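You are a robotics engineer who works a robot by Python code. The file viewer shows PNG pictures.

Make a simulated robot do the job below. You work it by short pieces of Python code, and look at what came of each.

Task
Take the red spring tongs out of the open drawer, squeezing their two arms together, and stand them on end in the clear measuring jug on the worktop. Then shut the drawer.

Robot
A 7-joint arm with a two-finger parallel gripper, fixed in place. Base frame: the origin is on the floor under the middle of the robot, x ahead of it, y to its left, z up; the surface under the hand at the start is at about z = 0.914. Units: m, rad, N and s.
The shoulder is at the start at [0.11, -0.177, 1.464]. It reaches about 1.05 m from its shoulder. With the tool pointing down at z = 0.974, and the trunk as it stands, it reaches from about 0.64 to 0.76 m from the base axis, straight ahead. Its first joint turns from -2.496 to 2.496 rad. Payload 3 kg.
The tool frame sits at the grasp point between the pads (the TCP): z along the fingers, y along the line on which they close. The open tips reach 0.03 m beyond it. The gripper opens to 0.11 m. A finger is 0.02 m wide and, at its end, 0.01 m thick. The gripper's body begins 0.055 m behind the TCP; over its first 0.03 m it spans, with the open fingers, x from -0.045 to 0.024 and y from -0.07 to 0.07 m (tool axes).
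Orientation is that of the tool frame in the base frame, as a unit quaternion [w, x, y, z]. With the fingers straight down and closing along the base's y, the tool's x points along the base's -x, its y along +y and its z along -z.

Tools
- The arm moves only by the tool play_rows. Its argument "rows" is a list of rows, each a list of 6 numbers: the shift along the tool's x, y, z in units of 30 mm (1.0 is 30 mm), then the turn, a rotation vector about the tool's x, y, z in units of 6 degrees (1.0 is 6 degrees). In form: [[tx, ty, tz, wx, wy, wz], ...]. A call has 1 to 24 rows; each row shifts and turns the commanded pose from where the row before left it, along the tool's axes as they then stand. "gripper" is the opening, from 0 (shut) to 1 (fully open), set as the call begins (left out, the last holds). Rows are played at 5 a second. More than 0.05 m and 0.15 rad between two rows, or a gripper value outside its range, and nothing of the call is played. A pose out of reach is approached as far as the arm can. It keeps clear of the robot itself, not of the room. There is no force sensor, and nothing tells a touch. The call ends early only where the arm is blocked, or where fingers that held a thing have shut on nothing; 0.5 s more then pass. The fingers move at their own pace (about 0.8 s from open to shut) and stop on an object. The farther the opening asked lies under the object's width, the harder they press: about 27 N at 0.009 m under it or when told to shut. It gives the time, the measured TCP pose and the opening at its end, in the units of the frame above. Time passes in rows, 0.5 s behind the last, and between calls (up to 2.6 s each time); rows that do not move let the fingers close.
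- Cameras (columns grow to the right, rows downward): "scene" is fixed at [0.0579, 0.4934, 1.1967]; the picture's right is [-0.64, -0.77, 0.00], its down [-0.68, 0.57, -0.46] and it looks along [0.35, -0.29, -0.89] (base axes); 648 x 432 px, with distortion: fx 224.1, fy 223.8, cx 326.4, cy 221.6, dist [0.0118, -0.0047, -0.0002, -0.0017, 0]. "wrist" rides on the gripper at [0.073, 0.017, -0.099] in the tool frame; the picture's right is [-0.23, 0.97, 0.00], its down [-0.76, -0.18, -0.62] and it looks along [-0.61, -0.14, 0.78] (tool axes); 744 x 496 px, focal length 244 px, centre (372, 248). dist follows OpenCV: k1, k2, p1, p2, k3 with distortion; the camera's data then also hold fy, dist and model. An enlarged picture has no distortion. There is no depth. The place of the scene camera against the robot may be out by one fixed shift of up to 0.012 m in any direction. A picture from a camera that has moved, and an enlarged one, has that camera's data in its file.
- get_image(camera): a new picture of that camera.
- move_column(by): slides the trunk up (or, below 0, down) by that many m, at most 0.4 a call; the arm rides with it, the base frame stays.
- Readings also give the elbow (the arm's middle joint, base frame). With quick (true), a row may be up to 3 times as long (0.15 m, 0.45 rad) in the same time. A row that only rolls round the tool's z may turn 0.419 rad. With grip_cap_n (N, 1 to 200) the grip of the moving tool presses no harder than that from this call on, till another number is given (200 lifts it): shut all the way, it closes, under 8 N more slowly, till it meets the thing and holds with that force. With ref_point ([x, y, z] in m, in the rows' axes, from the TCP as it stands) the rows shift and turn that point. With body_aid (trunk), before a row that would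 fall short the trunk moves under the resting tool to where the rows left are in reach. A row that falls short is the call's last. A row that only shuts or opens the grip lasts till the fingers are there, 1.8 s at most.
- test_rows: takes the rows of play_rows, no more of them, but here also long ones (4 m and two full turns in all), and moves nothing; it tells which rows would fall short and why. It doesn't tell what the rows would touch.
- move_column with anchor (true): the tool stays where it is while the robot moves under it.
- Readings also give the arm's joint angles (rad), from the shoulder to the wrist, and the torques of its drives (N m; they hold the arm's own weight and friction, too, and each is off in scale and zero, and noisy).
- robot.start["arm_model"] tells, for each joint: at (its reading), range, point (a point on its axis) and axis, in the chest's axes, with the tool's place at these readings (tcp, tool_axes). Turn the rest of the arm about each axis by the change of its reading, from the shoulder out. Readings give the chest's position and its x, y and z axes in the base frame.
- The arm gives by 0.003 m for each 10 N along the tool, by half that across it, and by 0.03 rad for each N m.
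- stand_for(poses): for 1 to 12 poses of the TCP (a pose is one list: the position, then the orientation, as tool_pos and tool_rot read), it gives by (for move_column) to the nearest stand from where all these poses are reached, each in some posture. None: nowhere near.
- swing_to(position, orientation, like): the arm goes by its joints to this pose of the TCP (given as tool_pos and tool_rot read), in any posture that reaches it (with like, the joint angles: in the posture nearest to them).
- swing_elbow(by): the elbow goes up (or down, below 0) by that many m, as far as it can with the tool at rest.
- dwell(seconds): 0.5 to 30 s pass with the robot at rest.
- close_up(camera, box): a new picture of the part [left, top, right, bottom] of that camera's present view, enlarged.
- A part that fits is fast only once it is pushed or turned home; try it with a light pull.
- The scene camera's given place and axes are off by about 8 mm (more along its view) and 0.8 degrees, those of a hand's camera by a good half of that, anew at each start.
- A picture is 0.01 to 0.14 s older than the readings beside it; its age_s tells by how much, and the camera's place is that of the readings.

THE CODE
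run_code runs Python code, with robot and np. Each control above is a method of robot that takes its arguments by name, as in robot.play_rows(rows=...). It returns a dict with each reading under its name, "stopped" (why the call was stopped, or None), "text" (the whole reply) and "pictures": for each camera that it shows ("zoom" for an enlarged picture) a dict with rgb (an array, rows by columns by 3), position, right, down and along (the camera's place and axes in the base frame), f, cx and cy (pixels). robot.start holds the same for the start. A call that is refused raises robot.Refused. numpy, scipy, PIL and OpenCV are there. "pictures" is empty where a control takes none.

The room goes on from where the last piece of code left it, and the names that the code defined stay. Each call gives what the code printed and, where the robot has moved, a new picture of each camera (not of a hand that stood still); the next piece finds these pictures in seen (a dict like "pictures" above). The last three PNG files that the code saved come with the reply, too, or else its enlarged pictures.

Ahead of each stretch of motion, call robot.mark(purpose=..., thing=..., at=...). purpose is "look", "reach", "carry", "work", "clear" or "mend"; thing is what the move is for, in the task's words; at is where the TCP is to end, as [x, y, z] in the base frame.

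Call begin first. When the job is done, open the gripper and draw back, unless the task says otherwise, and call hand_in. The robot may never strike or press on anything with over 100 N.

Request:
begin()

```text
The code runs in /workdir/runs/start0.
time_s: 0.0
tool_pos: [0.6957, -0.3107, 1.2277]
tool_rot: [0.0, 0.001, 1.0, 0.0]
finger_gap: 0.1101
joint angles: [1.127, 0.651, -0.559, 0.089, 0.387, -0.689, 0.154]
joint torques: [0.32, 13.75, 5.08, 3.04, 0.0, 0.09, -0.02]
elbow: [0.4808, -0.3383, 1.4285]
trunk travel left (down, up): [-0.771, 0.119]
chest position: [0.0032, -0.0034, 1.3791]
chest axes: [[1.0, -0.0002, -0.002], [0.0002, 1.0, 0.0022], [0.002, -0.0022, 1.0]]
at 0 s; pictures: scene, wrist
```

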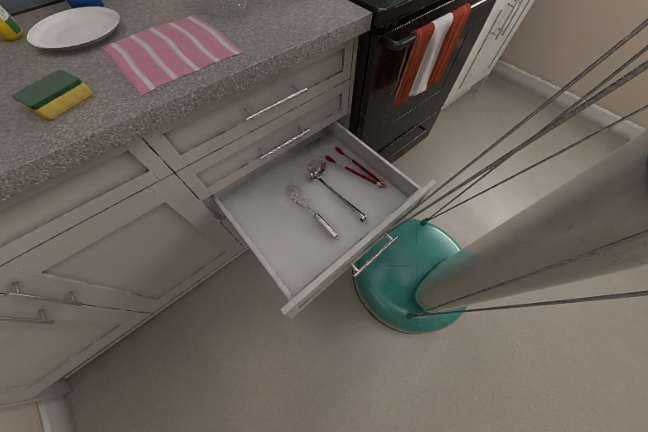

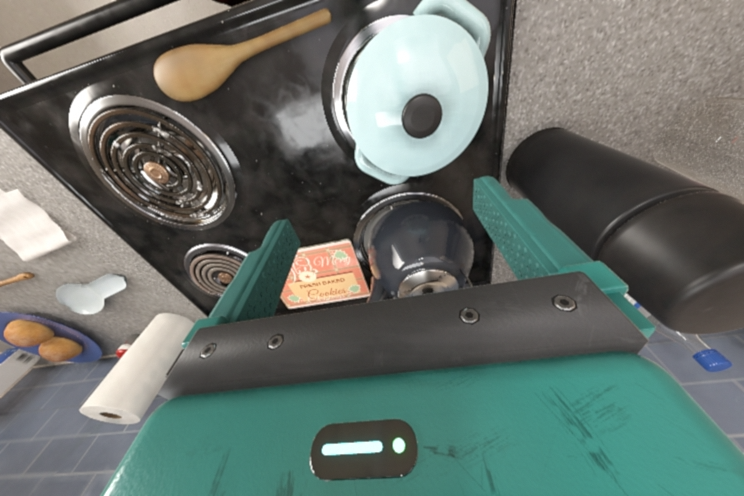

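```python
s=robot.start
print(s.keys())
for k,v in s.items():
    if k not in('pictures',): print(k,':',v)
for c,p in s['pictures'].items():
    print(c,{k:v for k,v in p.items() if k!='rgb'})
z1=robot.close_up(camera='scene',box=[300,120,420,200])
z2=robot.close_up(camera='scene',box=[180,0,360,120])
z3=robot.close_up(camera='scene',box=[190,100,490,330])
print({k:v for k,v in z1['pictures']['zoom'].items() if k!='rgb'})
```

```text
dict_keys(['stopped', 'text', 'time_s', 'tool_pos', 'tool_rot', 'finger_gap', 'joint angles', 'joint torques', 'elbow', 'trunk travel left (down, up)', 'chest position', 'chest axes', 'pictures', 'arm_model'])
stopped : None
text : time_s: 0.0
tool_pos: [0.6957, -0.3107, 1.2277]
tool_rot: [0.0, 0.001, 1.0, 0.0]
finger_gap: 0.1101
joint angles: [1.127, 0.651, -0.559, 0.089, 0.387, -0.689, 0.154]
joint torques: [0.32, 13.75, 5.08, 3.04, 0.0, 0.09, -0.02]
elbow: [0.4808, -0.3383, 1.4285]
trunk travel left (down, up): [-0.771, 0.119]
chest position: [0.0032, -0.0034, 1.3791]
chest axes: [[1.0, -0.0002, -0.002], [0.0002, 1.0, 0.0022], [0.002, -0.0022, 1.0]]
time_s : 0.0
tool_pos : [0.6957, -0.3107, 1.2277]
tool_rot : [0.0, 0.001, 1.0, 0.0]
finger_gap : 0.1101
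joint angles : [1.127, 0.651, -0.559, 0.089, 0.387, -0.689, 0.154]
joint torques : [0.32, 13.75, 5.08, 3.04, 0.0, 0.09, -0.02]
elbow : [0.4808, -0.3383, 1.4285]
trunk travel left (down, up) : [-0.771, 0.119]
chest position : [0.0032, -0.0034, 1.3791]
chest axes : [[1.0, -0.0002, -0.002], [0.0002, 1.0, 0.0022], [0.002, -0.0022, 1.0]]
arm_model : {'at': [1.12801, 0.65031, -0.55816, 0.08901, 0.38834, -0.68871, 0.15376], 'range': [[-2.46091, 2.46091], [-0.41888, 0.64577], [-0.62832, 0.62832], [-0.29671, 0.64577], [-2.86234, 2.86234], [-0.68068, 0.68068], [-3.00197, 3.00197]], 'point': [[0.1071, -0.1739, 0.0857], [0.1512, -0.2666, -0.0682], [0.2302, -0.3528, -0.0232], [0.4781, -0.3368, 0.0511], [0.5346, -0.3281, 0.0823], [0.6903, -0.3046, 0.048], [0.6905, -0.3047, -0.012]], 'axis': [[0.002, -0.0022, -1.0], [-2.7108, -1.2852, -0.0026], [0.3215, -0.6744, -1.8552], [-0.1595, -3.7652, 1.341], [0.8683, 0.1334, 0.4778], [0.4509, -2.9659, 0.0085], [0.0032, -0.0024, -1.0]], 'slides': [False, False, False, False, False, False, False], 'tcp': [0.6909, -0.305, -0.147], 'tool_axes': [[-1.0, 0.0029, -0.0032], [0.0029, 1.0, -0.0024], [0.0032, -0.0024, -1.0]]}
scene {'position': array([0.0579, 0.4934, 1.1967]), 'right': array([-0.6393, -0.769 ,  0.    ]), 'down': array([-0.684 ,  0.5686, -0.4569]), 'along': array([ 0.3513, -0.2921, -0.8895]), 'f': 224.1, 'cx': 326.4, 'cy': 221.6, 'fy': 223.8, 'dist': array([ 0.0118, -0.0047, -0.0002, -0.0017,  0.    ]), 'model': 'radial', 'age_s': 0.027}
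wrist {'position': array([ 0.6235, -0.2926,  1.3266]), 'right': array([0.2296, 0.9733, 0.0012]), 'down': array([ 0.7612, -0.1803,  0.6229]), 'along': array([ 0.6065, -0.1421, -0.7823]), 'f': 244.5, 'cx': 372.0, 'cy': 248.0, 'age_s': 0.047}
{'position': array([0.0579, 0.4934, 1.1967]), 'right': array([-0.6393, -0.769 ,  0.    ]), 'down': array([-0.684 ,  0.5686, -0.4569]), 'along': array([ 0.3513, -0.2921, -0.8895]), 'f': 1210.1, 'cx': 142.5, 'cy': 550.5, 'age_s': 0.027}
at 0 s; pictures: 002_zoom.png, 003_zoom.png, 004_zoom.png
```

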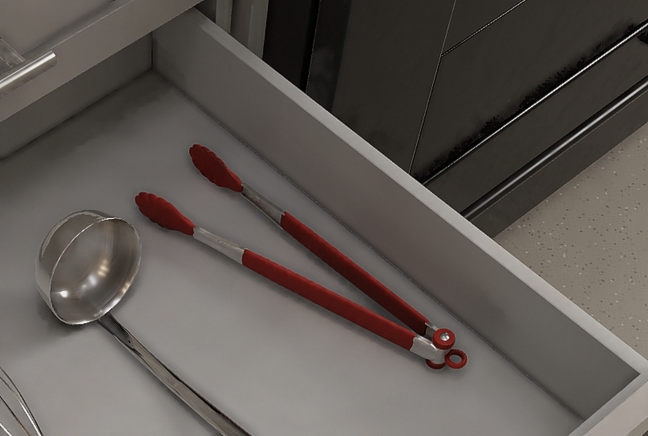

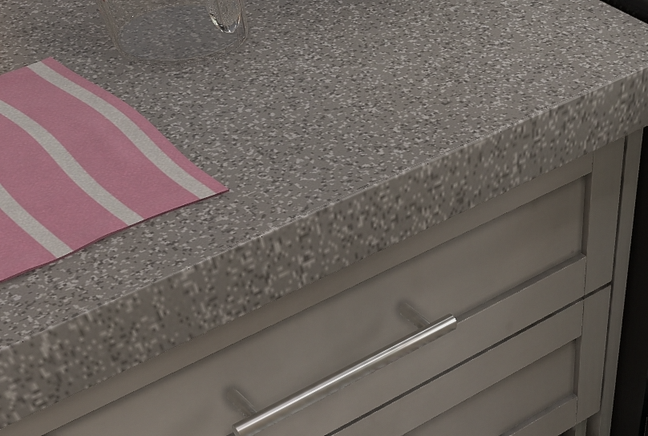

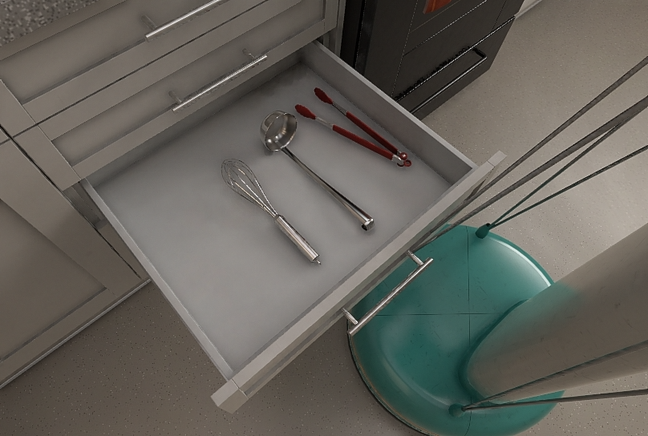

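```python
import cv2
from PIL import Image
from scipy.spatial.transform import Rotation as Rot
def ray(p,u,v):
    if 'dist' in p and p.get('dist') is not None:
        K=np.array([[p['f'],0,p['cx']],[0,p.get('fy',p['f']),p['cy']],[0,0,1]])
        x,y=cv2.undistortPoints(np.array([[[u,v]]],float),K,np.array(p['dist'],float))[0,0]
    else:
        x=(u-p['cx'])/p['f']; y=(v-p['cy'])/p['f']
    d=x*np.array(p['right'])+y*np.array(p['down'])+np.array(p['along'])
    return np.array(p['position']),d/np.linalg.norm(d)
def hit(p,u,v,val,ax=2):
    o,d=ray(p,u,v); return o+d*(val-o[ax])/d[ax]
def proj(p,P):
    q=np.array(P)-p['position']; x=q@p['right']/(q@p['along']); y=q@p['down']/(q@p['along'])
    if p.get('dist') is not None:
        K=np.array([[p['f'],0,p['cx']],[0,p.get('fy',p['f']),p['cy']],[0,0,1]])
        return cv2.projectPoints(np.array([[x,y,1.]]),np.zeros(3),np.zeros(3),K,np.array(p['dist'],float))[0][0,0]
    return np.array([p['cx']+p['f']*x,p['cy']+p['f']*y])
def tri(obs):
    A=np.zeros((3,3));b=np.zeros(3);rs=[]
    for p,u,v in obs:
        o,d=ray(p,u,v);M=np.eye(3)-np.outer(d,d);A+=M;b+=M@o;rs.append((o,M))
    X=np.linalg.solve(A,b);return X,[float(np.linalg.norm(M@(X-o))) for o,M in rs]
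np.set_printoptions(precision=4,suppress=True)
S0=s['pictures']['scene'];W0=s['pictures']['wrist']
Z1,Z2,Z3=[z['pictures']['zoom'] for z in (z1,z2,z3)]
print('counter edge',hit(Z2,0,350,.914),hit(Z2,620,78,.914))
print('jug foot',[hit(Z2,u,v,.914) for u,v in [(105,35),(140,60),(190,63),(240,45)]])
print('towel',hit(Z2,53,57,.914),hit(Z2,229,190,.914))
for z in (.45,.5,.55):
    print(z,'tongs',hit(Z1,443,345,z),hit(Z1,192,148,z),hit(Z1,138,197,z))
a=robot.close_up(camera='scene',box=[190,0,298,72])
b=robot.close_up(camera='wrist',box=[480,0,744,176])
c=robot.close_up(camera='wrist',box=[480,200,744,376])
```

```text
counter edge [0.5662 0.4446 0.914 ] [ 0.5756 -0.0255  0.914 ]
jug foot [array([0.8748, 0.2288, 0.914 ]), array([0.8215, 0.2274, 0.914 ]), array([0.7938, 0.2014, 0.914 ]), array([0.7951, 0.1585, 0.914 ])]
towel [0.8668 0.2745 0.914 ] [0.6264 0.2665 0.914 ]
0.45 tongs [ 0.3418 -0.0397  0.45  ] [ 0.6174 -0.0257  0.45  ] [0.6046 0.0437 0.45  ]
0.5 tongs [ 0.3228 -0.004   0.5   ] [0.58   0.0091 0.5   ] [0.568  0.0738 0.5   ]
0.55 tongs [0.3038 0.0317 0.55  ] [0.5425 0.0439 0.55  ] [0.5314 0.1039 0.55  ]
at 0 s; pictures: 005_zoom.png, 006_zoom.png, 007_zoom.png
```

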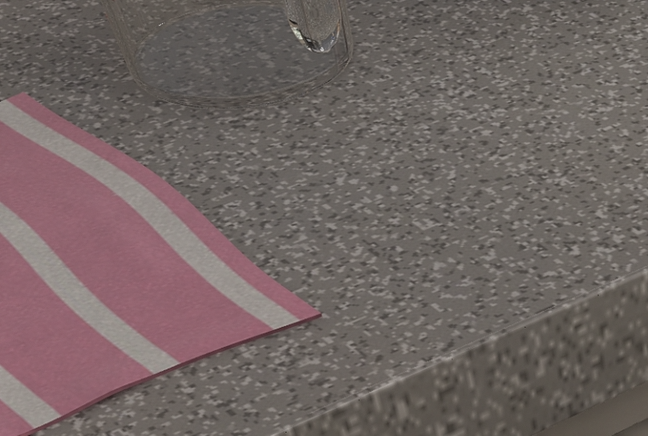

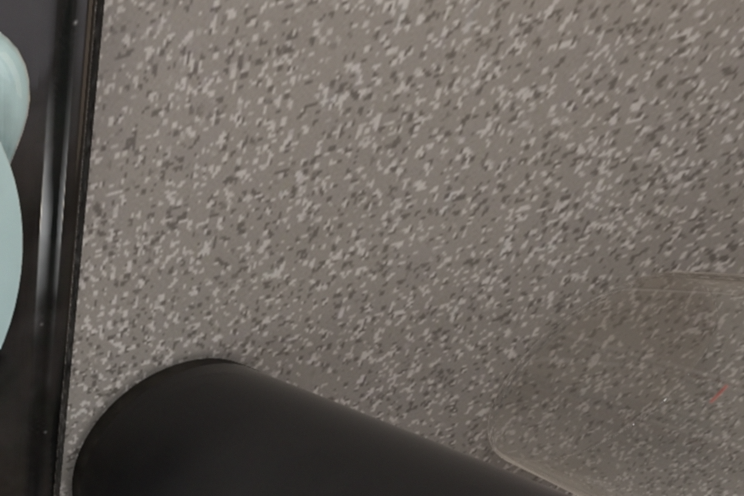

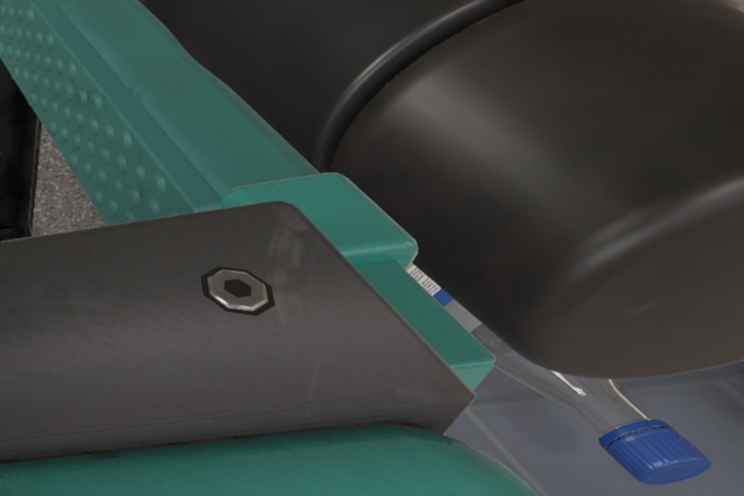

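```python
Za=a['pictures']['zoom'];Zb=b['pictures']['zoom']
pts=np.array([hit(Za,u,v,.914) for u,v in [(131,75),(145,96),(180,106),(230,109),(280,103),(325,87),(350,63)]])
def circ(pts):
    A=np.c_[2*pts[:,:2],np.ones(len(pts))];x=np.linalg.lstsq(A,(pts[:,:2]**2).sum(1),rcond=None)[0];return x[:2],np.sqrt(x[2]+x[0]**2+x[1]**2)
print('jug',circ(pts))
pts=np.array([hit(Zb,u,v,.914) for u,v in [(235,362),(200,358),(150,375),(100,415),(75,470)]]);print('flask',circ(pts))
print('jug from wrist',[hit(Zb,u,v,.914) for u,v in [(490,435),(510,370),(560,320),(640,278)]])
print('counter end',hit(Zb,104,5,.914),hit(Zb,60,490,.914))
d1=robot.close_up(camera='scene',box=[290,0,398,72])
d2=robot.close_up(camera='scene',box=[280,70,400,150])
d3=robot.close_up(camera='scene',box=[260,160,470,330])
```

```text
jug (array([0.8364, 0.1847]), np.float64(0.05026890056523042))
flask (array([ 0.8266, -0.0505]), np.float64(0.0529772858889656))
jug from wrist [array([0.8581, 0.1319, 0.914 ]), array([0.8204, 0.1261, 0.914 ]), array([0.7983, 0.1401, 0.914 ]), array([0.7856, 0.17  , 0.914 ])]
counter end [ 0.6165 -0.1121  0.914 ] [ 0.8349 -0.111   0.914 ]
at 0 s; pictures: 008_zoom.png, 009_zoom.png, 010_zoom.png
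```

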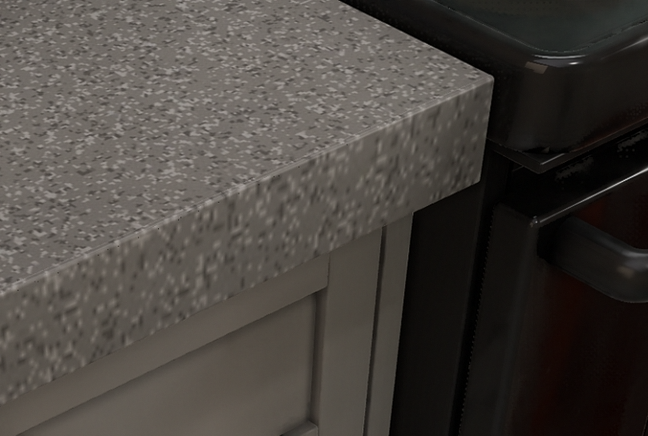

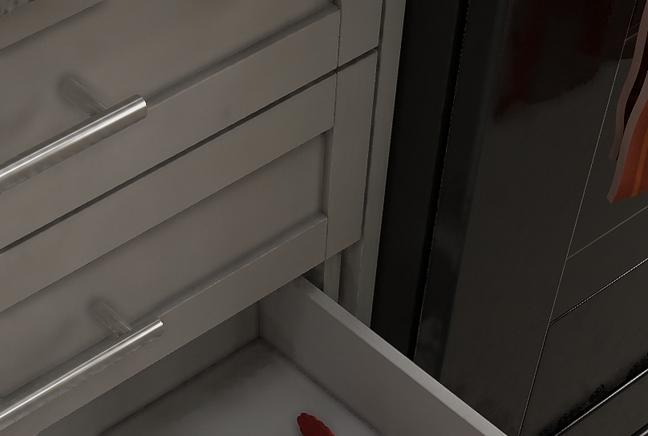

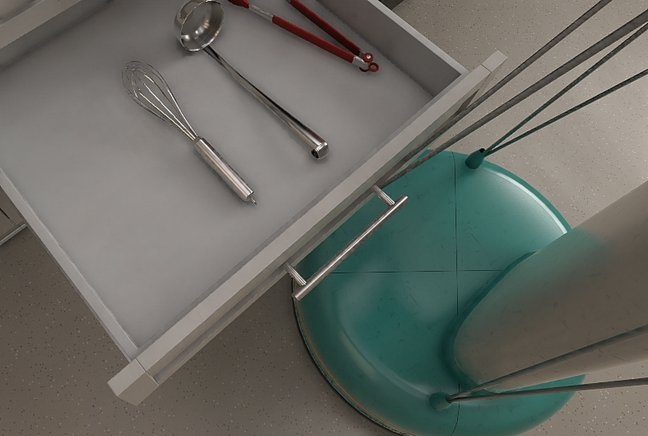

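```python
D1,D2,D3=[z['pictures']['zoom'] for z in (d1,d2,d3)]
c0=hit(D1,493,77,.914);print('counter corner',c0,'under',hit(D1,480,181,c0[0],0))
for yy in (-0.10,-0.085):
    print('y',yy)
    print(' cab edge top',hit(D1,414,212,yy,1),'drawer1 edge',hit(D1,383,228,yy,1))
    print(' d1/d2',hit(D2,378,49,yy,1),' d2 bottom',hit(D2,360,238,yy,1))
    print(' open front top right',hit(D3,497,51,yy,1),hit(D3,507,58,yy,1))
for xx in (.60,.61,.62):
    print('x',xx,'d2 bottom right',hit(D2,360,238,xx,0),'left',hit(Z3,61,190,xx,0),'d1/d2 left',hit(Z3,12,138,xx,0))
for zz in (.55,.57,.59):
    print('z',zz,'front top',hit(D3,497,51,zz),hit(D3,507,58,zz),hit(D3,108,383,zz),hit(D3,118,396,zz))
# arm model
AM=s['arm_model']
def fk(q,chest=None,axes=None):
    chest=np.array(s['chest position'] if chest is None else chest);C=np.array(s['chest axes'] if axes is None else axes).T
    R=np.eye(3);t=np.zeros(3);P=[]
    for i in range(7):
        p=np.array(AM['point'][i]);P.append(R@p+t)
        Ri=Rot.from_rotvec(np.array(AM['axis'][i])*(q[i]-AM['at'][i])).as_matrix()
        t=R@(p-Ri@p)+t;R=R@Ri
    return chest+C@(R@np.array(AM['tcp'])+t),C@R@np.array(AM['tool_axes']).T,chest+np.array(P)@C.T
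print(fk(s['joint angles']))
```

```text
counter corner [ 0.5778 -0.1004  0.914 ] under [ 0.5778 -0.1016  0.8751]
y -0.1
 cab edge top [ 0.6169 -0.1     0.8504] drawer1 edge [ 0.6375 -0.1     0.8367]
 d1/d2 [ 0.6383 -0.1     0.7133]  d2 bottom [ 0.6389 -0.1     0.5705]
 open front top right [ 0.1949 -0.1     0.5704] [ 0.1788 -0.1     0.5713]
y -0.085
 cab edge top [ 0.6028 -0.085   0.8591] drawer1 edge [ 0.6229 -0.085   0.8458]
 d1/d2 [ 0.6236 -0.085   0.7255]  d2 bottom [ 0.6242 -0.085   0.5863]
 open front top right [ 0.1915 -0.085   0.5862] [ 0.1757 -0.085   0.5871]
x 0.6 d2 bottom right [ 0.6    -0.0602  0.6125] left [0.6    0.5503 0.6023] d1/d2 left [0.6    0.5518 0.7355]
x 0.61 d2 bottom right [ 0.61   -0.0704  0.6017] left [0.61   0.5514 0.5913] d1/d2 left [0.61   0.5529 0.727 ]
x 0.62 d2 bottom right [ 0.62   -0.0807  0.5909] left [0.62   0.5524 0.5804] d1/d2 left [0.62   0.554  0.7185]
z 0.55 front top [ 0.1994 -0.1193  0.55  ] [ 0.1829 -0.1202  0.55  ] [0.1872 0.5457 0.55  ] [0.17   0.5448 0.55  ]
z 0.57 front top [ 0.195  -0.1003  0.57  ] [ 0.179  -0.1012  0.57  ] [0.1832 0.544  0.57  ] [0.1665 0.5432 0.57  ]
z 0.59 front top [ 0.1906 -0.0814  0.59  ] [ 0.1752 -0.0823  0.59  ] [0.1792 0.5424 0.59  ] [0.1631 0.5417 0.59  ]
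(array([ 0.6937, -0.3075,  1.2303]), array([[-1.    ,  0.0014,  0.0008],
       [ 0.0014,  1.    , -0.0036],
       [-0.0008, -0.0036, -1.    ]]), array([[ 0.1104, -0.1775,  1.4642],
       [ 0.1543, -0.2698,  1.31  ],
       [ 0.2334, -0.356 ,  1.3549],
       [ 0.4814, -0.3394,  1.4288],
       [ 0.5379, -0.3306,  1.4599],
       [ 0.6935, -0.3068,  1.4253],
       [ 0.6936, -0.307 ,  1.3653]]))
at 0 s; pictures: none, as the robot has not moved
```

```python
def Rq(q): return Rot.from_quat([q[1],q[2],q[3],q[0]]).as_matrix()
def qR(R):
    q=Rot.from_matrix(R).as_quat();return [float(q[3]),float(q[0]),float(q[1]),float(q[2])]
R0=np.diag([-1.,1,-1])
def ori(yaw=0,pitch=0,roll=0):
    # pitch: 0 = down, 90 = ahead
    return Rot.from_euler('z',yaw,degrees=True).as_matrix()@Rot.from_euler('y',-pitch,degrees=True).as_matrix()@R0@Rot.from_euler('z',roll,degrees=True).as_matrix()
def pose(p,R): return [float(x) for x in p]+qR(R)
def row(p0,Ra,p1,Rb):
    return [float(x) for x in np.r_[Ra.T@(np.array(p1)-p0)/.03,Rot.from_matrix(Ra.T@Rb).as_rotvec()/np.radians(6)]]
st=s
def cur(): return np.array(st['tool_pos']),Rq(st['tool_rot'])
for name,ps in dict(grasp=[pose([.49,0,.49],ori(10))],above=[pose([.47,0,1.1],ori(10))],above2=[pose([.47,0,.95],ori(10))],
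   jug=[pose([.82,.17,1.1],ori(20,90)),pose([.82,.17,1.3],ori(20,90))],
   push0=[pose([.15,.05,.56],ori(0,0))],push0b=[pose([.14,.22,.51],ori(0,0))],push1=[pose([.6,.22,.51],ori(0,60))]).items():
    print(name,robot.stand_for(poses=ps)['text'])
p,R=cur()
print(robot.test_rows(rows=[row(p,R,[.47,0,1.15],ori(10))]))
print('wall top/bottom at back corner',hit(Z1,153,35,-.06,1),hit(Z1,153,68,-.06,1))
for zz in (.53,.55,.56):
    print(zz,'wall top inner',hit(Z1,190,10,zz),hit(Z1,640,372,zz),'outer',hit(Z1,200,8,zz),hit(Z1,647,357,zz))
    q=hit(Z1,640,372,zz);print('   floor corner',hit(Z1,586,420,q[1],1))
```

```text
grasp by: -0.3
above by: None
above2 by: 0.0
jug by: -0.1
push0 by: -0.1
push0b by: -0.2
push1 by: -0.4
{'stopped': None, 'text': 'would fall short: row 1 (row 1: joint 2, 3, 6 at its end (1 is at the shoulder); short by 0.361 m and 0.175 rad; no clear posture reaches the last pose from here; it does with the tool turned by [0.209, -0.157, 0.0] rad about the base axes; with body_aid the robot looks for a place from which the rows are in reach)', 'would fall short': 'row 1 (row 1: joint 2, 3, 6 at its end (1 is at the shoulder); short by 0.361 m and 0.175 rad; no clear posture reaches the last pose from here; it does with the tool turned by [0.209, -0.157, 0.0] rad about the base axes; with body_aid the robot looks for a place from which the rows are in reach)', 'pictures': {}}
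wall top/bottom at back corner [ 0.7096 -0.06    0.4859] [ 0.7092 -0.06    0.4518]
0.53 wall top inner [ 0.6724 -0.0671  0.53  ] [ 0.2115 -0.0679  0.53  ] outer [ 0.669  -0.0748  0.53  ] [ 0.2164 -0.0812  0.53  ]
   floor corner [ 0.2265 -0.0679  0.4543]
0.55 wall top inner [ 0.6539 -0.0503  0.55  ] [ 0.2069 -0.0511  0.55  ] outer [ 0.6507 -0.0578  0.55  ] [ 0.2117 -0.0639  0.55  ]
   floor corner [ 0.2214 -0.0511  0.4766]
0.56 wall top inner [ 0.6447 -0.0419  0.56  ] [ 0.2046 -0.0426  0.56  ] outer [ 0.6415 -0.0493  0.56  ] [ 0.2093 -0.0553  0.56  ]
   floor corner [ 0.2189 -0.0426  0.4877]
at 0 s; pictures: scene, wrist
```

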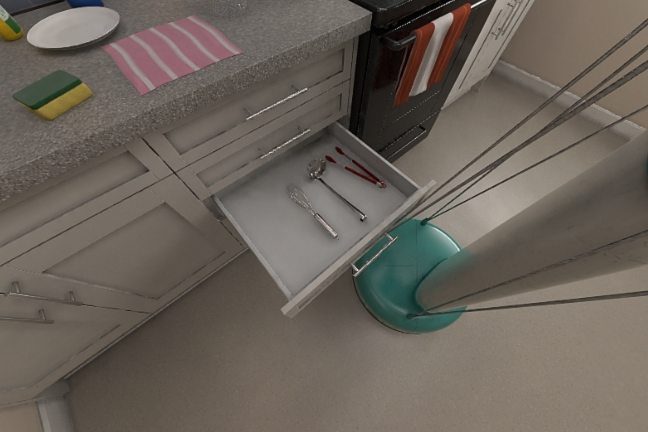

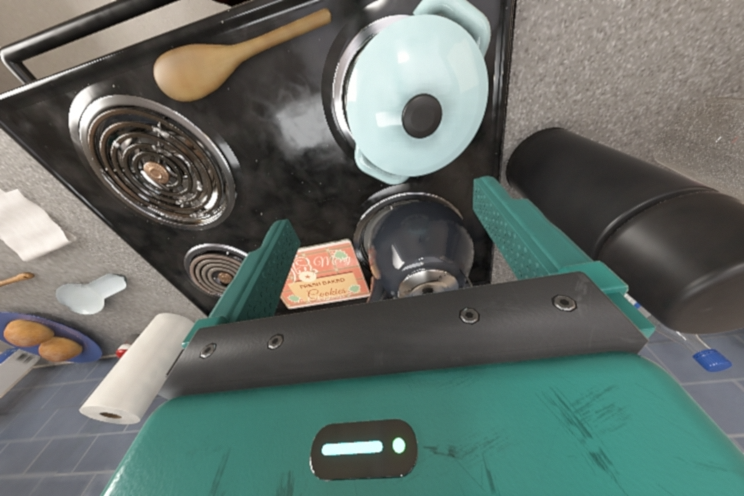

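```python
from scipy.optimize import least_squares
LIM=np.array(AM['range']);GA=np.array([np.linalg.norm(a) for a in AM['axis']])
CH0=np.array(s['chest position'])
def ik(p,R,q0,dz=0,w=0.003):
    ch=CH0+[0,0,dz];q0=np.clip(q0,LIM[:,0]+1e-4,LIM[:,1]-1e-4)
    def f(q):
        P,Rr,_=fk(q,ch);return np.r_[P-p,0.2*Rot.from_matrix(Rr@R.T).as_rotvec(),w*(q-q0)*GA]
    r=least_squares(f,q0,bounds=(LIM[:,0],LIM[:,1]),max_nfev=40)
    return r.x,np.linalg.norm(r.fun[:6]),fk(r.x,ch)[2]
q0=np.array(s['joint angles'])
import time;t=time.time()
for P,o in [([.55,-.2,1.18],(10,0)),([.5,-.1,1.12],(10,0)),([.5,0,1.1],(10,0)),([.5,0,1.05],(10,0)),([.5,0,1.0],(10,0)),([.48,0,.9],(10,0)),([.5,0,1.1],(10,15)),([.5,0,1.1],(10,-15)),([.5,-.2,1.1],(10,0)),([.5,-.3,1.1],(10,0))]:
    q,e,J=ik(np.array(P),ori(*o),q0);print(P,o,round(e,4),q,'elbow',J[3])
print(time.time()-t)
# flask top
for h in (1.1,1.15,1.2):
    print(h,hit(W0,650,215,h),hit(W0,670,328,h),hit(W0,740,330,h),hit(W0,725,265,h))
```

```text
[0.55, -0.2, 1.18] (10, 0) 0.098 [ 1.075   0.6458 -0.6283  0.0196  0.5437 -0.6807  0.1156] elbow [ 0.4872 -0.2881  1.4137]
[0.5, -0.1, 1.12] (10, 0) 0.1062 [ 0.7007  0.6458 -0.6283 -0.1403  0.485  -0.4965  0.1742] elbow [ 0.5016 -0.1426  1.4137]
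[0.5, 0, 1.1] (10, 0) 0.0792 [ 0.4594  0.6458 -0.6283 -0.1408  0.4596 -0.4642  0.4175] elbow [ 0.4819 -0.0502  1.4137]
[0.5, 0, 1.05] (10, 0) 0.0247 [ 0.1704  0.6458 -0.4678 -0.2967  0.4699 -0.244   0.1761] elbow [0.4911 0.0018 1.4399]
[0.5, 0, 1.0] (10, 0) 0.0002 [ 0.3583  0.6332 -0.6283 -0.2689  0.5193 -0.2227  0.285 ] elbow [ 0.4707 -0.0147  1.4071]
[0.48, 0, 0.9] (10, 0) 0.0008 [ 0.2897  0.4664 -0.6283 -0.2607 -0.339  -0.167   1.0878] elbow [0.4824 0.0025 1.3098]
[0.5, 0, 1.1] (10, 15) 0.0834 [ 0.0188  0.6458 -0.4223 -0.2967  0.2287 -0.2136  0.4473] elbow [0.4763 0.0422 1.4464]
[0.5, 0, 1.1] (10, -15) 0.0445 [ 0.5137  0.6458 -0.6283 -0.1135  0.5236 -0.5468  0.4075] elbow [ 0.4883 -0.0705  1.4137]
[0.5, -0.2, 1.1] (10, 0) 0.0757 [ 0.5188  0.6458 -0.3534 -0.2967  0.3326 -0.3119 -0.2824] elbow [ 0.5444 -0.1935  1.4553]
[0.5, -0.3, 1.1] (10, 0) 0.0662 [ 0.6779  0.6458 -0.2745 -0.2967  0.2559 -0.3095 -0.5307] elbow [ 0.5332 -0.3015  1.4638]
0.26205992698669434
1.1 [ 0.8239 -0.0335  1.1   ] [1.0694 0.0943 1.1   ] [1.1021 0.2078 1.1   ] [0.9281 0.0918 1.1   ]
1.15 [ 0.7796 -0.0907  1.15  ] [0.971  0.0089 1.15  ] [0.9965 0.0974 1.15  ] [0.8609 0.007  1.15  ]
1.2 [ 0.7354 -0.1479  1.2   ] [ 0.8726 -0.0765  1.2   ] [ 0.8909 -0.013   1.2   ] [ 0.7937 -0.0779  1.2   ]
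at 0 s; pictures: none, as the robot has not moved
```

```python
rng=np.random.default_rng(0)
MID=LIM.mean(1);HALF=(LIM[:,1]-LIM[:,0])/2
def ikc(p,R,q0,dz=0,w=0.003):
    ch=CH0+[0,0,dz];q0=np.clip(q0,LIM[:,0]+1e-4,LIM[:,1]-1e-4)
    def f(q):
        P,Rr,_=fk(q,ch);return np.r_[P-p,0.2*Rot.from_matrix(Rr@R.T).as_rotvec(),w*((q-MID)/HALF)**3]
    r=least_squares(f,q0,bounds=(LIM[:,0],LIM[:,1]),max_nfev=60)
    return r.x,np.linalg.norm(r.fun[:6]),fk(r.x,ch)[2]
def sols(p,R,dz,n=12):
    out=[]
    for i in range(n):
        q,e,J=ikc(np.array(p),R,MID+HALF*rng.uniform(-.8,.8,7),dz,w=0.01)
        if e<.003 and not any(np.abs((q-o[0])*GA).max()<.3 for o in out): out.append((q,J))
    return out
for nm,P,o,dzs in [('grasp',[.49,0,.49],(10,0),(-.3,-.4,-.55)),('via',[.55,-.1,1.15],(20,45),(0,)),('via2',[.5,0,.9],(10,20),(0,-.2)),('jug hi',[.82,.17,1.27],(20,90),(0,-.2,-.4)),('jug lo',[.82,.17,1.1],(20,90),(0,-.2,-.4))]:
    for dz in dzs:
        print(nm,dz)
        for q,J in sols(P,ori(*o),dz): print('   ',q.round(2),'j3',J[2].round(2),'el',J[3].round(2))
```

```text
grasp -0.3
    [ 0.87  0.09 -0.42 -0.14  1.4   0.27 -2.09] j3 [ 0.22 -0.26  0.89] el [ 0.42 -0.2   0.74]
    [-1.16  0.01  0.37  0.16 -2.2   0.33 -2.85] j3 [ 0.12 -0.07  0.89] el [ 0.3 -0.1  0.7]
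    [-1.26  0.24  0.35 -0.19 -1.76  0.17  2.36] j3 [0.13 0.01 0.92] el [0.34 0.1  0.8 ]
    [ 0.1   0.03 -0.5   0.44 -1.01 -0.59 -0.44] j3 [ 0.23 -0.15  0.89] el [0.29 0.05 0.75]
    [-0.4   0.39  0.06 -0.22  0.14 -0.1  -0.02] j3 [ 0.29 -0.06  0.96] el [0.53 0.01 0.89]
grasp -0.4
    [ 1.35 -0.12 -0.48 -0.12  0.95  0.41 -2.42] j3 [ 0.16 -0.23  0.8 ] el [ 0.36 -0.17  0.65]
    [-0.89  0.47  0.47 -0.23  0.25 -0.19 -0.44] j3 [0.22 0.02 0.89] el [0.48 0.   0.9 ]
    [-0.04  0.09 -0.56  0.52 -1.31 -0.67 -0.64] j3 [ 0.24 -0.14  0.79] el [0.3 0.1 0.7]
    [ 0.11  0.47 -0.48 -0.28 -0.38 -0.13  1.03] j3 [ 0.33 -0.17  0.89] el [0.51 0.03 0.9 ]
    [-0.72  0.1   0.56  0.49  1.27 -0.67  0.93] j3 [ 0.19 -0.06  0.79] el [ 0.39 -0.19  0.7 ]
grasp -0.55
    [-0.95  0.1   0.53  0.36 -2.12  0.61 -2.47] j3 [ 0.16 -0.04  0.65] el [ 0.39 -0.12  0.54]
via 0
    [ 0.37  0.15 -0.57  0.53  2.47  0.62  2.16] j3 [ 0.27 -0.2   1.2 ] el [ 0.43 -0.01  1.12]
via2 0
    [-2.46 -0.19  0.63 -0.25  2.24 -0.52 -0.26] j3 [ 0.06 -0.18  1.21] el [ 0.23 -0.    1.12]
    [-0.68  0.07  0.56  0.59  1.04 -0.63  1.15] j3 [ 0.19 -0.07  1.19] el [ 0.38 -0.22  1.09]
    [ 0.27 -0.1  -0.49  0.37  2.3   0.3   2.68] j3 [ 0.18 -0.16  1.2 ] el [0.23 0.05 1.05]
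    [-1.43  0.35  0.51 -0.26 -1.27  0.11  1.69] j3 [0.11 0.03 1.25] el [0.34 0.13 1.21]
via2 -0.2
    [ 1.69 -0.29 -0.49 -0.23  0.38  0.56 -2.51] j3 [ 0.14 -0.19  1.03] el [ 0.37 -0.13  0.92]
jug hi 0
    [ 0.4   0.39 -0.5   0.07  1.43  0.07 -1.77] j3 [ 0.32 -0.23  1.26] el [ 0.53 -0.08  1.24]
    [-0.18  0.32 -0.29  0.44 -0.34 -0.38 -0.2 ] j3 [ 0.3  -0.11  1.24] el [0.47 0.07 1.14]
    [-0.75  0.33  0.3   0.41  0.12 -0.36  0.26] j3 [ 0.24 -0.01  1.24] el [0.48 0.01 1.16]
    [-1.08  0.45  0.35  0.04 -1.41 -0.01  1.55] j3 [0.18 0.03 1.28] el [0.42 0.13 1.27]
jug hi -0.2
    [-0.94  0.65  0.47 -0.1   1.87 -0.1  -2.18] j3 [0.21 0.02 1.15] el [0.45 0.   1.24]
    [-0.13  0.48 -0.32  0.39 -0.41 -0.48 -0.03] j3 [ 0.33 -0.11  1.09] el [0.51 0.06 1.1 ]
    [-1.01  0.61  0.3  -0.06 -2.16 -0.03  2.02] j3 [0.2  0.03 1.14] el [0.43 0.11 1.23]
    [ 0.27  0.54 -0.43  0.05  2.31  0.11 -2.29] j3 [ 0.33 -0.2   1.12] el [ 0.54 -0.06  1.16]
    [-0.76  0.49  0.28  0.36  0.16 -0.45  0.02] j3 [0.25 0.   1.1 ] el [0.5  0.05 1.11]
jug hi -0.4
jug lo 0
    [-0.7   0.26  0.19  0.34 -0.14 -0.21  0.38] j3 [ 0.23 -0.03  1.22] el [0.44 0.02 1.08]
    [-0.9   0.31  0.23  0.17 -0.86 -0.07  1.13] j3 [ 0.21 -0.    1.24] el [0.42 0.09 1.13]
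    [ 0.17  0.25 -0.32  0.18  1.15 -0.02 -1.6 ] j3 [ 0.3  -0.18  1.22] el [ 0.49 -0.05  1.1 ]
    [-0.75  0.29  0.35  0.16  1.53 -0.06 -1.09] j3 [ 0.23 -0.02  1.23] el [ 0.47 -0.03  1.13]
jug lo -0.2
    [-1.08  0.47  0.35  0.03 -1.52 -0.01  1.62] j3 [0.18 0.03 1.09] el [0.42 0.13 1.09]
    [ 0.4   0.42 -0.51  0.06  1.54  0.08 -1.81] j3 [ 0.32 -0.23  1.07] el [ 0.54 -0.08  1.07]
    [-0.75  0.35  0.31  0.41  0.15 -0.38  0.23] j3 [ 0.24 -0.01  1.05] el [0.48 0.02 0.98]
    [-0.18  0.34 -0.31  0.44 -0.37 -0.4  -0.19] j3 [ 0.31 -0.11  1.05] el [0.47 0.07 0.96]
jug lo -0.4
    [-0.72  0.52  0.24  0.35  0.11 -0.46 -0.01] j3 [ 0.26 -0.    0.91] el [0.51 0.06 0.94]
    [-0.96  0.64  0.27 -0.09 -2.22 -0.04  2.04] j3 [0.21 0.02 0.95] el [0.43 0.1  1.06]
    [-0.14  0.5  -0.29  0.38 -0.38 -0.49  0.01] j3 [ 0.33 -0.11  0.9 ] el [0.52 0.06 0.93]
    [ 0.22  0.57 -0.4   0.04  2.43  0.12 -2.37] j3 [ 0.33 -0.19  0.93] el [ 0.54 -0.05  0.98]
at 0 s; pictures: none, as the robot has not moved
```

```python
p,R=cur()
CP=R.T@(W0['position']-p);CA={k:R.T@W0[k] for k in('right','down','along')}
def wcam(p,R): return dict(position=np.array(p)+R@CP,f=244.5,cx=372,cy=248,**{k:R@v for k,v in CA.items()})
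q=q0.copy()
for P,o in [([.69,-.2,1.19],(5,3)),([.67,-.12,1.15],(8,8)),([.65,-.08,1.12],(10,12)),([.62,-.04,1.08],(10,15)),([.6,0,1.06],(10,15)),([.56,0,1.01],(10,15)),([.52,0,.96],(10,15)),([.49,0,.9],(10,15)),([.47,0,.8],(10,15))]:
    q,e,J=ik(np.array(P),ori(*o),q);c=wcam(P,ori(*o))
    print(P,o,round(e,4),q.round(2),'el',J[3].round(2),'jug',proj(c,[.835,.18,.914]).round(),proj(c,[.835,.18,1.07]).round())
```

```text
[0.69, -0.2, 1.19] (5, 3) 0.0084 [ 1.04  0.65 -0.63  0.07  0.38 -0.64  0.26] el [ 0.49 -0.27  1.41] jug [615. 172.] [720. 231.]
[0.67, -0.12, 1.15] (8, 8) 0.0304 [ 0.87  0.65 -0.63  0.01  0.37 -0.56  0.29] el [ 0.5  -0.21  1.41] jug [561. 195.] [637. 271.]
[0.65, -0.08, 1.12] (10, 12) 0.0427 [ 0.76  0.65 -0.63 -0.04  0.35 -0.48  0.29] el [ 0.5  -0.16  1.41] jug [531. 210.] [591. 296.]
[0.62, -0.04, 1.08] (10, 15) 0.0426 [ 0.58  0.65 -0.63 -0.14  0.32 -0.34  0.35] el [ 0.49 -0.1   1.41] jug [507. 233.] [557. 329.]
[0.6, 0, 1.06] (10, 15) 0.0043 [ 0.08  0.65 -0.35 -0.3   0.28 -0.15  0.19] el [ 0.51 -0.01  1.46] jug [483. 252.] [524. 353.]
[0.56, 0, 1.01] (10, 15) 0.0001 [ 0.21  0.62 -0.53 -0.3   0.26 -0.11  0.44] el [0.49 0.   1.41] jug [485. 291.] [527. 403.]
[0.52, 0, 0.96] (10, 15) 0.0133 [ 0.23  0.56 -0.63 -0.3  -0.16 -0.09  1.01] el [0.46 0.03 1.37] jug [487. 329.] [530. 452.]
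[0.49, 0, 0.9] (10, 15) 0.0387 [ 0.2   0.47 -0.63 -0.29 -0.66 -0.12  1.49] el [0.46 0.03 1.31] jug [494. 373.] [540. 514.]
[0.47, 0, 0.8] (10, 15) 0.0306 [ 0.51  0.23 -0.63 -0.3  -1.73 -0.32  2.08] el [ 0.47 -0.06  1.18] jug [514. 453.] [576. 649.]
at 0 s; pictures: none, as the robot has not moved
```

```python
def manifold(p,R,dz,j3s=(-.6,-.45,-.3,-.15,0,.15,.3),seed=(0,0,0,.45,-.5,-.5,0)):
    ch=CH0+[0,0,dz];out=[]
    for j3 in j3s:
        def f(q):
            P,Rr,_=fk(q,ch);return np.r_[P-p,0.2*Rot.from_matrix(Rr@R.T).as_rotvec(),q[2]-j3]
        q=np.array(seed,float);q[2]=j3
        r=least_squares(f,q,bounds=(LIM[:,0],LIM[:,1]),max_nfev=80)
        e=np.linalg.norm(r.fun);J=fk(r.x,ch)[2]
        print('   ',round(e,3),r.x.round(2),'el',J[3].round(2));out.append((e,r.x))
    return out
for P,o,dz in [([.49,0,.49],(10,15),-.3),([.46,0,.62],(10,15),-.3),([.49,0,.49],(10,0),-.3),([.48,0,.62],(10,0),-.3),([.5,0,.8],(10,45),-.3),([.5,0,1.0],(20,80),-.3),([.6,-.1,1.15],(25,60),0),([.82,.17,1.27],(25,90),-.3)]:
    print(P,o,dz);manifold(np.array(P),ori(*o),dz)
```

```text
[0.49, 0, 0.49] (10, 15) -0.3
    0.0 [ 0.25 -0.06 -0.6   0.46 -1.   -0.44 -0.71] el [0.27 0.06 0.79]
    0.0 [ 0.01 -0.01 -0.45  0.51 -0.81 -0.54 -0.54] el [0.24 0.06 0.73]
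    0.0 [-0.16  0.01 -0.3   0.54 -0.6  -0.61 -0.34] el [0.23 0.02 0.68]
    0.0 [-0.29  0.02 -0.15  0.55 -0.35 -0.66 -0.09] el [ 0.23 -0.03  0.65]
    0.0 [-0.4   0.02  0.    0.56 -0.06 -0.68  0.19] el [ 0.24 -0.08  0.64]
    0.0 [-0.5   0.02  0.15  0.55  0.23 -0.67  0.47] el [ 0.27 -0.14  0.65]
    0.0 [-0.63  0.02  0.3   0.53  0.5  -0.63  0.72] el [ 0.3  -0.17  0.68]
[0.46, 0, 0.62] (10, 15) -0.3
    0.0 [-0.21  0.1  -0.6   0.63 -1.38 -0.63 -0.91] el [0.25 0.13 0.82]
    0.015 [-0.36  0.1  -0.45  0.65 -1.26 -0.68 -0.76] el [0.23 0.12 0.75]
    0.048 [-0.51  0.06 -0.31  0.65 -1.01 -0.68 -0.47] el [0.19 0.08 0.69]
    0.07 [-0.57  0.02 -0.16  0.65 -0.65 -0.68 -0.13] el [0.18 0.   0.65]
    0.081 [-0.54 -0.01 -0.    0.65 -0.22 -0.68  0.21] el [ 0.2  -0.08  0.63]
    0.079 [-0.42 -0.    0.15  0.65  0.3  -0.68  0.52] el [ 0.25 -0.16  0.64]
    0.061 [-0.36  0.04  0.31  0.65  0.82 -0.68  0.85] el [ 0.32 -0.22  0.69]
[0.49, 0, 0.49] (10, 0) -0.3
    0.0 [ 0.28 -0.01 -0.6   0.39 -1.2  -0.51 -0.44] el [0.31 0.05 0.8 ]
    0.0 [ 0.04  0.04 -0.45  0.46 -0.94 -0.62 -0.42] el [0.29 0.05 0.74]
    0.004 [-0.14  0.05 -0.3   0.49 -0.69 -0.68 -0.29] el [0.27 0.03 0.69]
    0.028 [-0.27  0.05 -0.15  0.51 -0.38 -0.68 -0.07] el [ 0.26 -0.02  0.65]
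    0.036 [-0.36  0.04  0.    0.51 -0.01 -0.68  0.18] el [ 0.27 -0.08  0.64]
    0.027 [-0.45  0.05  0.15  0.5   0.37 -0.68  0.43] el [ 0.3  -0.13  0.65]
    0.002 [-0.59  0.07  0.3   0.48  0.67 -0.68  0.63] el [ 0.34 -0.16  0.69]
[0.48, 0, 0.62] (10, 0) -0.3
    0.003 [-0.08  0.11 -0.6   0.54 -1.45 -0.68 -0.71] el [0.29 0.11 0.82]
    0.045 [-0.27  0.11 -0.46  0.57 -1.3  -0.68 -0.62] el [0.26 0.11 0.76]
    0.081 [-0.43  0.09 -0.32  0.58 -1.07 -0.68 -0.43] el [0.23 0.08 0.7 ]
    0.109 [-0.5   0.04 -0.16  0.61 -0.66 -0.68 -0.16] el [0.21 0.01 0.65]
    0.119 [-0.37 -0.01 -0.    0.64 -0.01 -0.68  0.19] el [ 0.22 -0.1   0.63]
    0.11 [-0.25  0.03  0.16  0.62  0.62 -0.68  0.54] el [ 0.28 -0.18  0.65]
    0.082 [-0.3   0.08  0.32  0.59  1.07 -0.68  0.82] el [ 0.35 -0.23  0.7 ]
[0.5, 0, 0.8] (10, 45) -0.3
    0.059 [-0.39  0.34 -0.6   0.65 -1.93 -0.63 -1.01] el [0.28 0.19 0.93]
    0.063 [-0.51  0.34 -0.45  0.65 -1.88 -0.68 -1.03] el [0.31 0.2  0.89]
    0.072 [-0.7   0.3  -0.31  0.65 -1.74 -0.68 -0.87] el [0.29 0.21 0.83]
    0.087 [-0.87  0.24 -0.16  0.65 -1.53 -0.68 -0.6 ] el [0.26 0.18 0.76]
    0.103 [-0.99  0.16 -0.01  0.65 -1.23 -0.68 -0.19] el [0.24 0.1  0.69]
    0.116 [-1.04  0.07  0.14  0.65 -0.9  -0.68  0.27] el [ 0.25 -0.01  0.66]
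    0.122 [-1.04  0.01  0.3   0.65 -0.59 -0.68  0.69] el [ 0.28 -0.1   0.68]
[0.5, 0, 1.0] (20, 80) -0.3
    0.139 [ 0.25 -0.25 -0.61  0.65  1.2  -0.51 -1.74] el [0.16 0.09 0.83]
    0.101 [-0.55  0.62 -0.45  0.65 -2.24 -0.68 -1.48] el [0.29 0.21 1.12]
    0.107 [-0.72  0.6  -0.3   0.65 -2.13 -0.68 -1.5 ] el [0.3  0.23 1.12]
    0.114 [-0.9   0.56 -0.16  0.65 -1.95 -0.68 -1.42] el [0.31 0.25 1.09]
    0.123 [-1.08  0.5  -0.01  0.65 -1.72 -0.68 -1.17] el [0.3  0.27 1.01]
    0.133 [-1.2   0.37  0.14  0.65 -1.4  -0.68 -0.65] el [0.31 0.22 0.88]
    0.14 [-1.22  0.22  0.3   0.65 -1.08 -0.68  0.  ] el [0.33 0.1  0.77]
[0.6, -0.1, 1.15] (25, 60) 0
    0.087 [ 0.05  0.31 -0.61  0.65 -1.42 -0.68 -1.29] el [0.41 0.09 1.22]
    0.108 [-0.14  0.31 -0.46  0.65 -1.36 -0.68 -1.16] el [0.42 0.11 1.17]
    0.125 [-0.28  0.28 -0.31  0.65 -1.17 -0.68 -0.94] el [0.41 0.1  1.11]
    0.137 [-0.33  0.22 -0.16  0.65 -0.79 -0.68 -0.6 ] el [0.41 0.05 1.05]
    0.067 [ 0.49  0.22  0.01  0.65  1.29 -0.68  0.27] el [ 0.45 -0.32  1.04]
    0.057 [ 0.36  0.3   0.15  0.65  1.49 -0.68  0.58] el [ 0.48 -0.36  1.11]
    0.053 [ 0.22  0.33  0.3   0.65  1.6  -0.65  0.71] el [ 0.47 -0.37  1.15]
[0.82, 0.17, 1.27] (25, 90) -0.3
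    0.036 [ 0.4   0.65 -0.59  0.22 -0.41 -0.36  0.53] el [ 0.49 -0.04  1.12]
    0.005 [ 0.23  0.65 -0.45  0.22 -0.22 -0.39  0.38] el [ 0.51 -0.03  1.14]
    0.0 [-0.02  0.59 -0.3   0.31 -0.18 -0.47  0.14] el [0.53 0.01 1.11]
    0.0 [-0.22  0.57 -0.15  0.34 -0.08 -0.49  0.05] el [0.54 0.03 1.09]
    0.0 [-0.4   0.57 -0.    0.34  0.04 -0.49 -0.  ] el [0.53 0.04 1.09]
    0.0 [-0.59  0.58  0.15  0.31  0.15 -0.46 -0.08] el [0.51 0.04 1.1 ]
    0.0 [-0.82  0.65  0.3   0.18  0.2  -0.36 -0.31] el [0.46 0.04 1.16]
at 0 s; pictures: none, as the robot has not moved
```

```python
qpre,e,J=ikc(np.array([.47,0,.88]),ori(10,15),np.array([0,0.05,-.55,.58,-1.2,-.58,-.8]),0);print(qpre,e)
def show(qa,qb,dz,n=10):
    for t in np.linspace(0,1,n+1):
        q=qa+(qb-qa)*t;P,Rr,J=fk(q,CH0+[0,0,dz]);c=wcam(P,Rr)
        print(round(t,2),P.round(3),'z',Rr[:,2].round(2),'y',Rr[:,1].round(2),'el',J[3].round(2),'wr',J[5].round(2),'jug',proj(c,[.835,.18,.914]).round(),proj(c,[.835,.18,1.07]).round())
show(q0,qpre,0)
```

```text
[-0.1566  0.0506 -0.5418  0.6034 -1.148  -0.6172 -0.7728] 9.790878744857237e-05
0.0 [ 0.694 -0.307  1.23 ] z [ 0. -0. -1.] y [ 0.  1. -0.] el [ 0.48 -0.34  1.43] wr [ 0.69 -0.31  1.43] jug [693. 134.] [840. 172.]
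0.1 [ 0.746 -0.245  1.225] z [ 0.16  0.05 -0.99] y [-0.19  0.98  0.02] el [ 0.51 -0.31  1.39] wr [ 0.72 -0.25  1.42] jug [621. 126.] [716. 177.]
0.2 [ 0.786 -0.18   1.221] z [ 0.29  0.13 -0.95] y [-0.32  0.95  0.03] el [ 0.53 -0.26  1.35] wr [ 0.73 -0.21  1.41] jug [574.  97.] [645. 159.]
0.3 [ 0.81  -0.119  1.213] z [ 0.4   0.21 -0.89] y [-0.4   0.92  0.04] el [ 0.54 -0.21  1.31] wr [ 0.73 -0.16  1.39] jug [541.  57.] [601. 133.]
0.4 [ 0.82  -0.065  1.196] z [ 0.48  0.29 -0.83] y [-0.44  0.9   0.06] el [ 0.54 -0.16  1.26] wr [ 0.73 -0.12  1.36] jug [514.  21.] [570. 116.]
0.5 [ 0.814 -0.021  1.166] z [ 0.52  0.33 -0.79] y [-0.44  0.9   0.09] el [ 0.52 -0.1   1.22] wr [ 0.71 -0.09  1.32] jug [485.  12.] [542. 126.]
0.6 [0.789 0.012 1.121] z [ 0.54  0.34 -0.77] y [-0.4   0.91  0.12] el [ 0.49 -0.04  1.18] wr [ 0.68 -0.05  1.27] jug [459.  50.] [516. 174.]
0.7 [0.744 0.032 1.063] z [ 0.52  0.31 -0.79] y [-0.35  0.93  0.13] el [0.44 0.01 1.15] wr [ 0.64 -0.03  1.22] jug [445. 127.] [500. 251.]
0.8 [0.676 0.039 0.997] z [ 0.47  0.25 -0.84] y [-0.28  0.95  0.13] el [0.38 0.06 1.12] wr [ 0.58 -0.01  1.16] jug [448. 216.] [499. 337.]
0.9 [0.583 0.029 0.932] z [ 0.38  0.17 -0.91] y [-0.22  0.97  0.08] el [0.32 0.09 1.09] wr [ 0.51 -0.    1.11] jug [466. 302.] [513. 428.]
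1.0 [0.47 0.   0.88] z [ 0.25  0.04 -0.97] y [-0.17  0.98 -0.  ] el [0.24 0.11 1.08] wr [ 0.42 -0.01  1.07] jug [494. 389.] [540. 533.]
at 0 s; pictures: none, as the robot has not moved
```

```python
HP=np.array([[0,.06,.03],[0,-.06,.03],[-.045,.07,-.055],[-.045,-.07,-.055],[.024,.07,-.055],[.024,-.07,-.055],[.095,.017,-.09],[-.055,0,-.14],[-.05,.08,-.1],[-.05,-.08,-.1]])
def sd_box(P,lo,hi):
    d=np.maximum(np.array(lo)-P,P-np.array(hi));return np.linalg.norm(np.maximum(d,0),axis=-1)+np.minimum(d.max(-1),0)
def sd_cyl(P,c,r,z0,z1):
    d=np.stack([np.linalg.norm(P[...,:2]-np.array(c),axis=-1)-r,np.maximum(z0-P[...,2],P[...,2]-z1)],-1);return np.linalg.norm(np.maximum(d,0),axis=-1)+np.minimum(d.max(-1),0)
def sdf(P):
    return np.min([sd_box(P,[.57,-2,.87],[2,2,.92]),sd_box(P,[.59,-2,0],[2,2,.9]),sd_box(P,[.47,-.9,0],[2,-.11,.93]),sd_cyl(P,[.827,-.05],.055,.9,1.2),sd_cyl(P,[.72,-.23],.13,.9,1.07),sd_cyl(P,[.835,.18],.065,.9,1.08)],0)
def opt(qa,pb,Rb,dz,qb,N=14,extra=None,marg=.05,wr=.12,lm=.96):
    ch=CH0+[0,0,dz];Q0=np.linspace(qa,qb,N+1)[1:]
    H=HP if extra is None else np.r_[HP,extra]
    def f(x):
        Q=np.r_[[qa],x.reshape(N,7)];F=[fk(q,ch) for q in Q];r=[]
        for i in range(1,N+1):
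            P,Rr,J=F[i]
            r+= [P-F[i-1][0],wr*Rot.from_matrix(Rr@F[i-1][1].T).as_rotvec(),.06*(Q[i]-Q[i-1])*GA,
                 5*np.minimum(sdf(P+H@Rr.T)-marg,0),5*np.minimum(sdf(J[3:])-.06-marg,0),1.0*np.maximum(np.abs(Q[i]-MID)/HALF-lm,0)]
        r+=[20*(F[-1][0]-pb),5*Rot.from_matrix(F[-1][1]@Rb.T).as_rotvec()]
        return np.concatenate(r)
    m=(len(f(Q0.ravel()))-6)//N;Sp=np.zeros((m*N+6,7*N),bool)
    for i in range(N): Sp[i*m:(i+1)*m,max(0,i-1)*7:(i+1)*7]=True
    Sp[-6:,-7:]=True
    lo=np.tile(LIM[:,0],N);hi=np.tile(LIM[:,1],N)
    r=least_squares(f,np.clip(Q0.ravel(),lo+1e-3,hi-1e-3),bounds=(lo,hi),jac_sparsity=Sp,max_nfev=120)
    Q=r.x.reshape(N,7);out=[]
    for q in Q:
        P,Rr,J=fk(q,ch);c=wcam(P,Rr);out.append((P,Rr))
        print(P.round(3),'z',Rr[:,2].round(2),'y',Rr[:,1].round(2),'q',q.round(2),'cl',sdf(P+H@Rr.T).min().round(3),'jug',proj(c,[.835,.18,.914]).round(),proj(c,[.835,.18,1.07]).round())
    return Q,out
t=time.time();Q1,path1=opt(np.clip(q0,LIM[:,0],LIM[:,1]),np.array([.47,0,.88]),ori(10,15),0,qpre);print(time.time()-t)
def rows_of(path,start=None):
    p,R=cur() if start is None else start;rows=[]
    for P,Rr in path: rows.append(row(p,R,P,Rr));p,R=np.array(P),Rr
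    return rows
print(robot.test_rows(rows=rows_of(path1))['text'])
```

```text
[ 0.716 -0.261  1.207] z [ 0.08 -0.01 -1.  ] y [-0.12  0.99 -0.02] q [ 1.07  0.63 -0.59  0.09  0.3  -0.66  0.11] cl 0.106 jug [656. 152.] [775. 208.]
[ 0.725 -0.216  1.199] z [ 0.08 -0.09 -0.99] y [-0.24  0.97 -0.11] q [ 0.96  0.63 -0.6   0.09  0.19 -0.65  0.07] cl 0.077 jug [640. 191.] [739. 264.]
[ 0.729 -0.171  1.195] z [ 0.09 -0.19 -0.98] y [-0.35  0.91 -0.21] q [ 0.83  0.63 -0.6   0.08  0.08 -0.66  0.02] cl 0.05 jug [619. 227.] [696. 313.]
[ 0.726 -0.127  1.192] z [ 0.11 -0.32 -0.94] y [-0.45  0.83 -0.34] q [ 0.69  0.63 -0.6   0.06 -0.06 -0.66 -0.01] cl 0.048 jug [601. 264.] [650. 361.]
[ 0.732 -0.099  1.18 ] z [ 0.18 -0.51 -0.84] y [-0.4   0.75 -0.53] q [ 0.52  0.6  -0.6   0.04 -0.36 -0.65  0.08] cl 0.05 jug [659. 292.] [698. 421.]
[ 0.735 -0.073  1.169] z [ 0.24 -0.65 -0.72] y [-0.33  0.64 -0.7 ] q [ 0.39  0.55 -0.6   0.03 -0.68 -0.66  0.17] cl 0.049 jug [723. 325.] [729. 485.]
[ 0.723 -0.055  1.152] z [ 0.36 -0.68 -0.64] y [-0.16  0.63 -0.76] q [ 0.16  0.33 -0.6   0.23 -1.66 -0.66 -0.26] cl 0.048 jug [776. 298.] [732. 469.]
[ 0.684 -0.038  1.124] z [ 0.34 -0.63 -0.7 ] y [-0.18  0.69 -0.7 ] q [ 0.06  0.29 -0.6   0.29 -1.75 -0.65 -0.37] cl 0.057 jug [670. 302.] [630. 448.]
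[ 0.643 -0.022  1.097] z [ 0.32 -0.56 -0.76] y [-0.19  0.75 -0.63] q [-0.04  0.26 -0.6   0.35 -1.8  -0.65 -0.45] cl 0.049 jug [599. 307.] [568. 439.]
[ 0.604 -0.014  1.058] z [ 0.29 -0.46 -0.84] y [-0.2   0.83 -0.52] q [-0.1   0.23 -0.6   0.41 -1.77 -0.64 -0.54] cl 0.05 jug [550. 320.] [534. 451.]
[ 0.566 -0.009  1.02 ] z [ 0.26 -0.34 -0.91] y [-0.21  0.89 -0.39] q [-0.15  0.2  -0.6   0.47 -1.72 -0.63 -0.63] cl 0.05 jug [519. 336.] [517. 470.]
[ 0.528 -0.004  0.976] z [ 0.24 -0.22 -0.95] y [-0.21  0.94 -0.27] q [-0.18  0.17 -0.6   0.52 -1.64 -0.62 -0.71] cl 0.05 jug [498. 357.] [509. 497.]
[0.499 0.001 0.927] z [ 0.24 -0.08 -0.97] y [-0.2   0.97 -0.13] q [-0.17  0.11 -0.59  0.56 -1.44 -0.61 -0.76] cl 0.05 jug [491. 374.] [519. 519.]
[0.47 0.   0.88] z [ 0.25  0.04 -0.97] y [-0.17  0.98 -0.  ] q [-0.12  0.04 -0.58  0.6  -1.18 -0.59 -0.8 ] cl 0.043 jug [494. 389.] [539. 533.]
8.786797523498535
would fall short: row 7, 8, 9, 10, 11, 12, 13, 14 (row 7: joint 2, 3 at its end (1 is at the shoulder); short by 0.019 m and 0.14 rad; another posture of the arm reaches the last pose; with body_aid the robot looks for a place from which the rows are in reach)
at 0 s; pictures: scene, wrist
```

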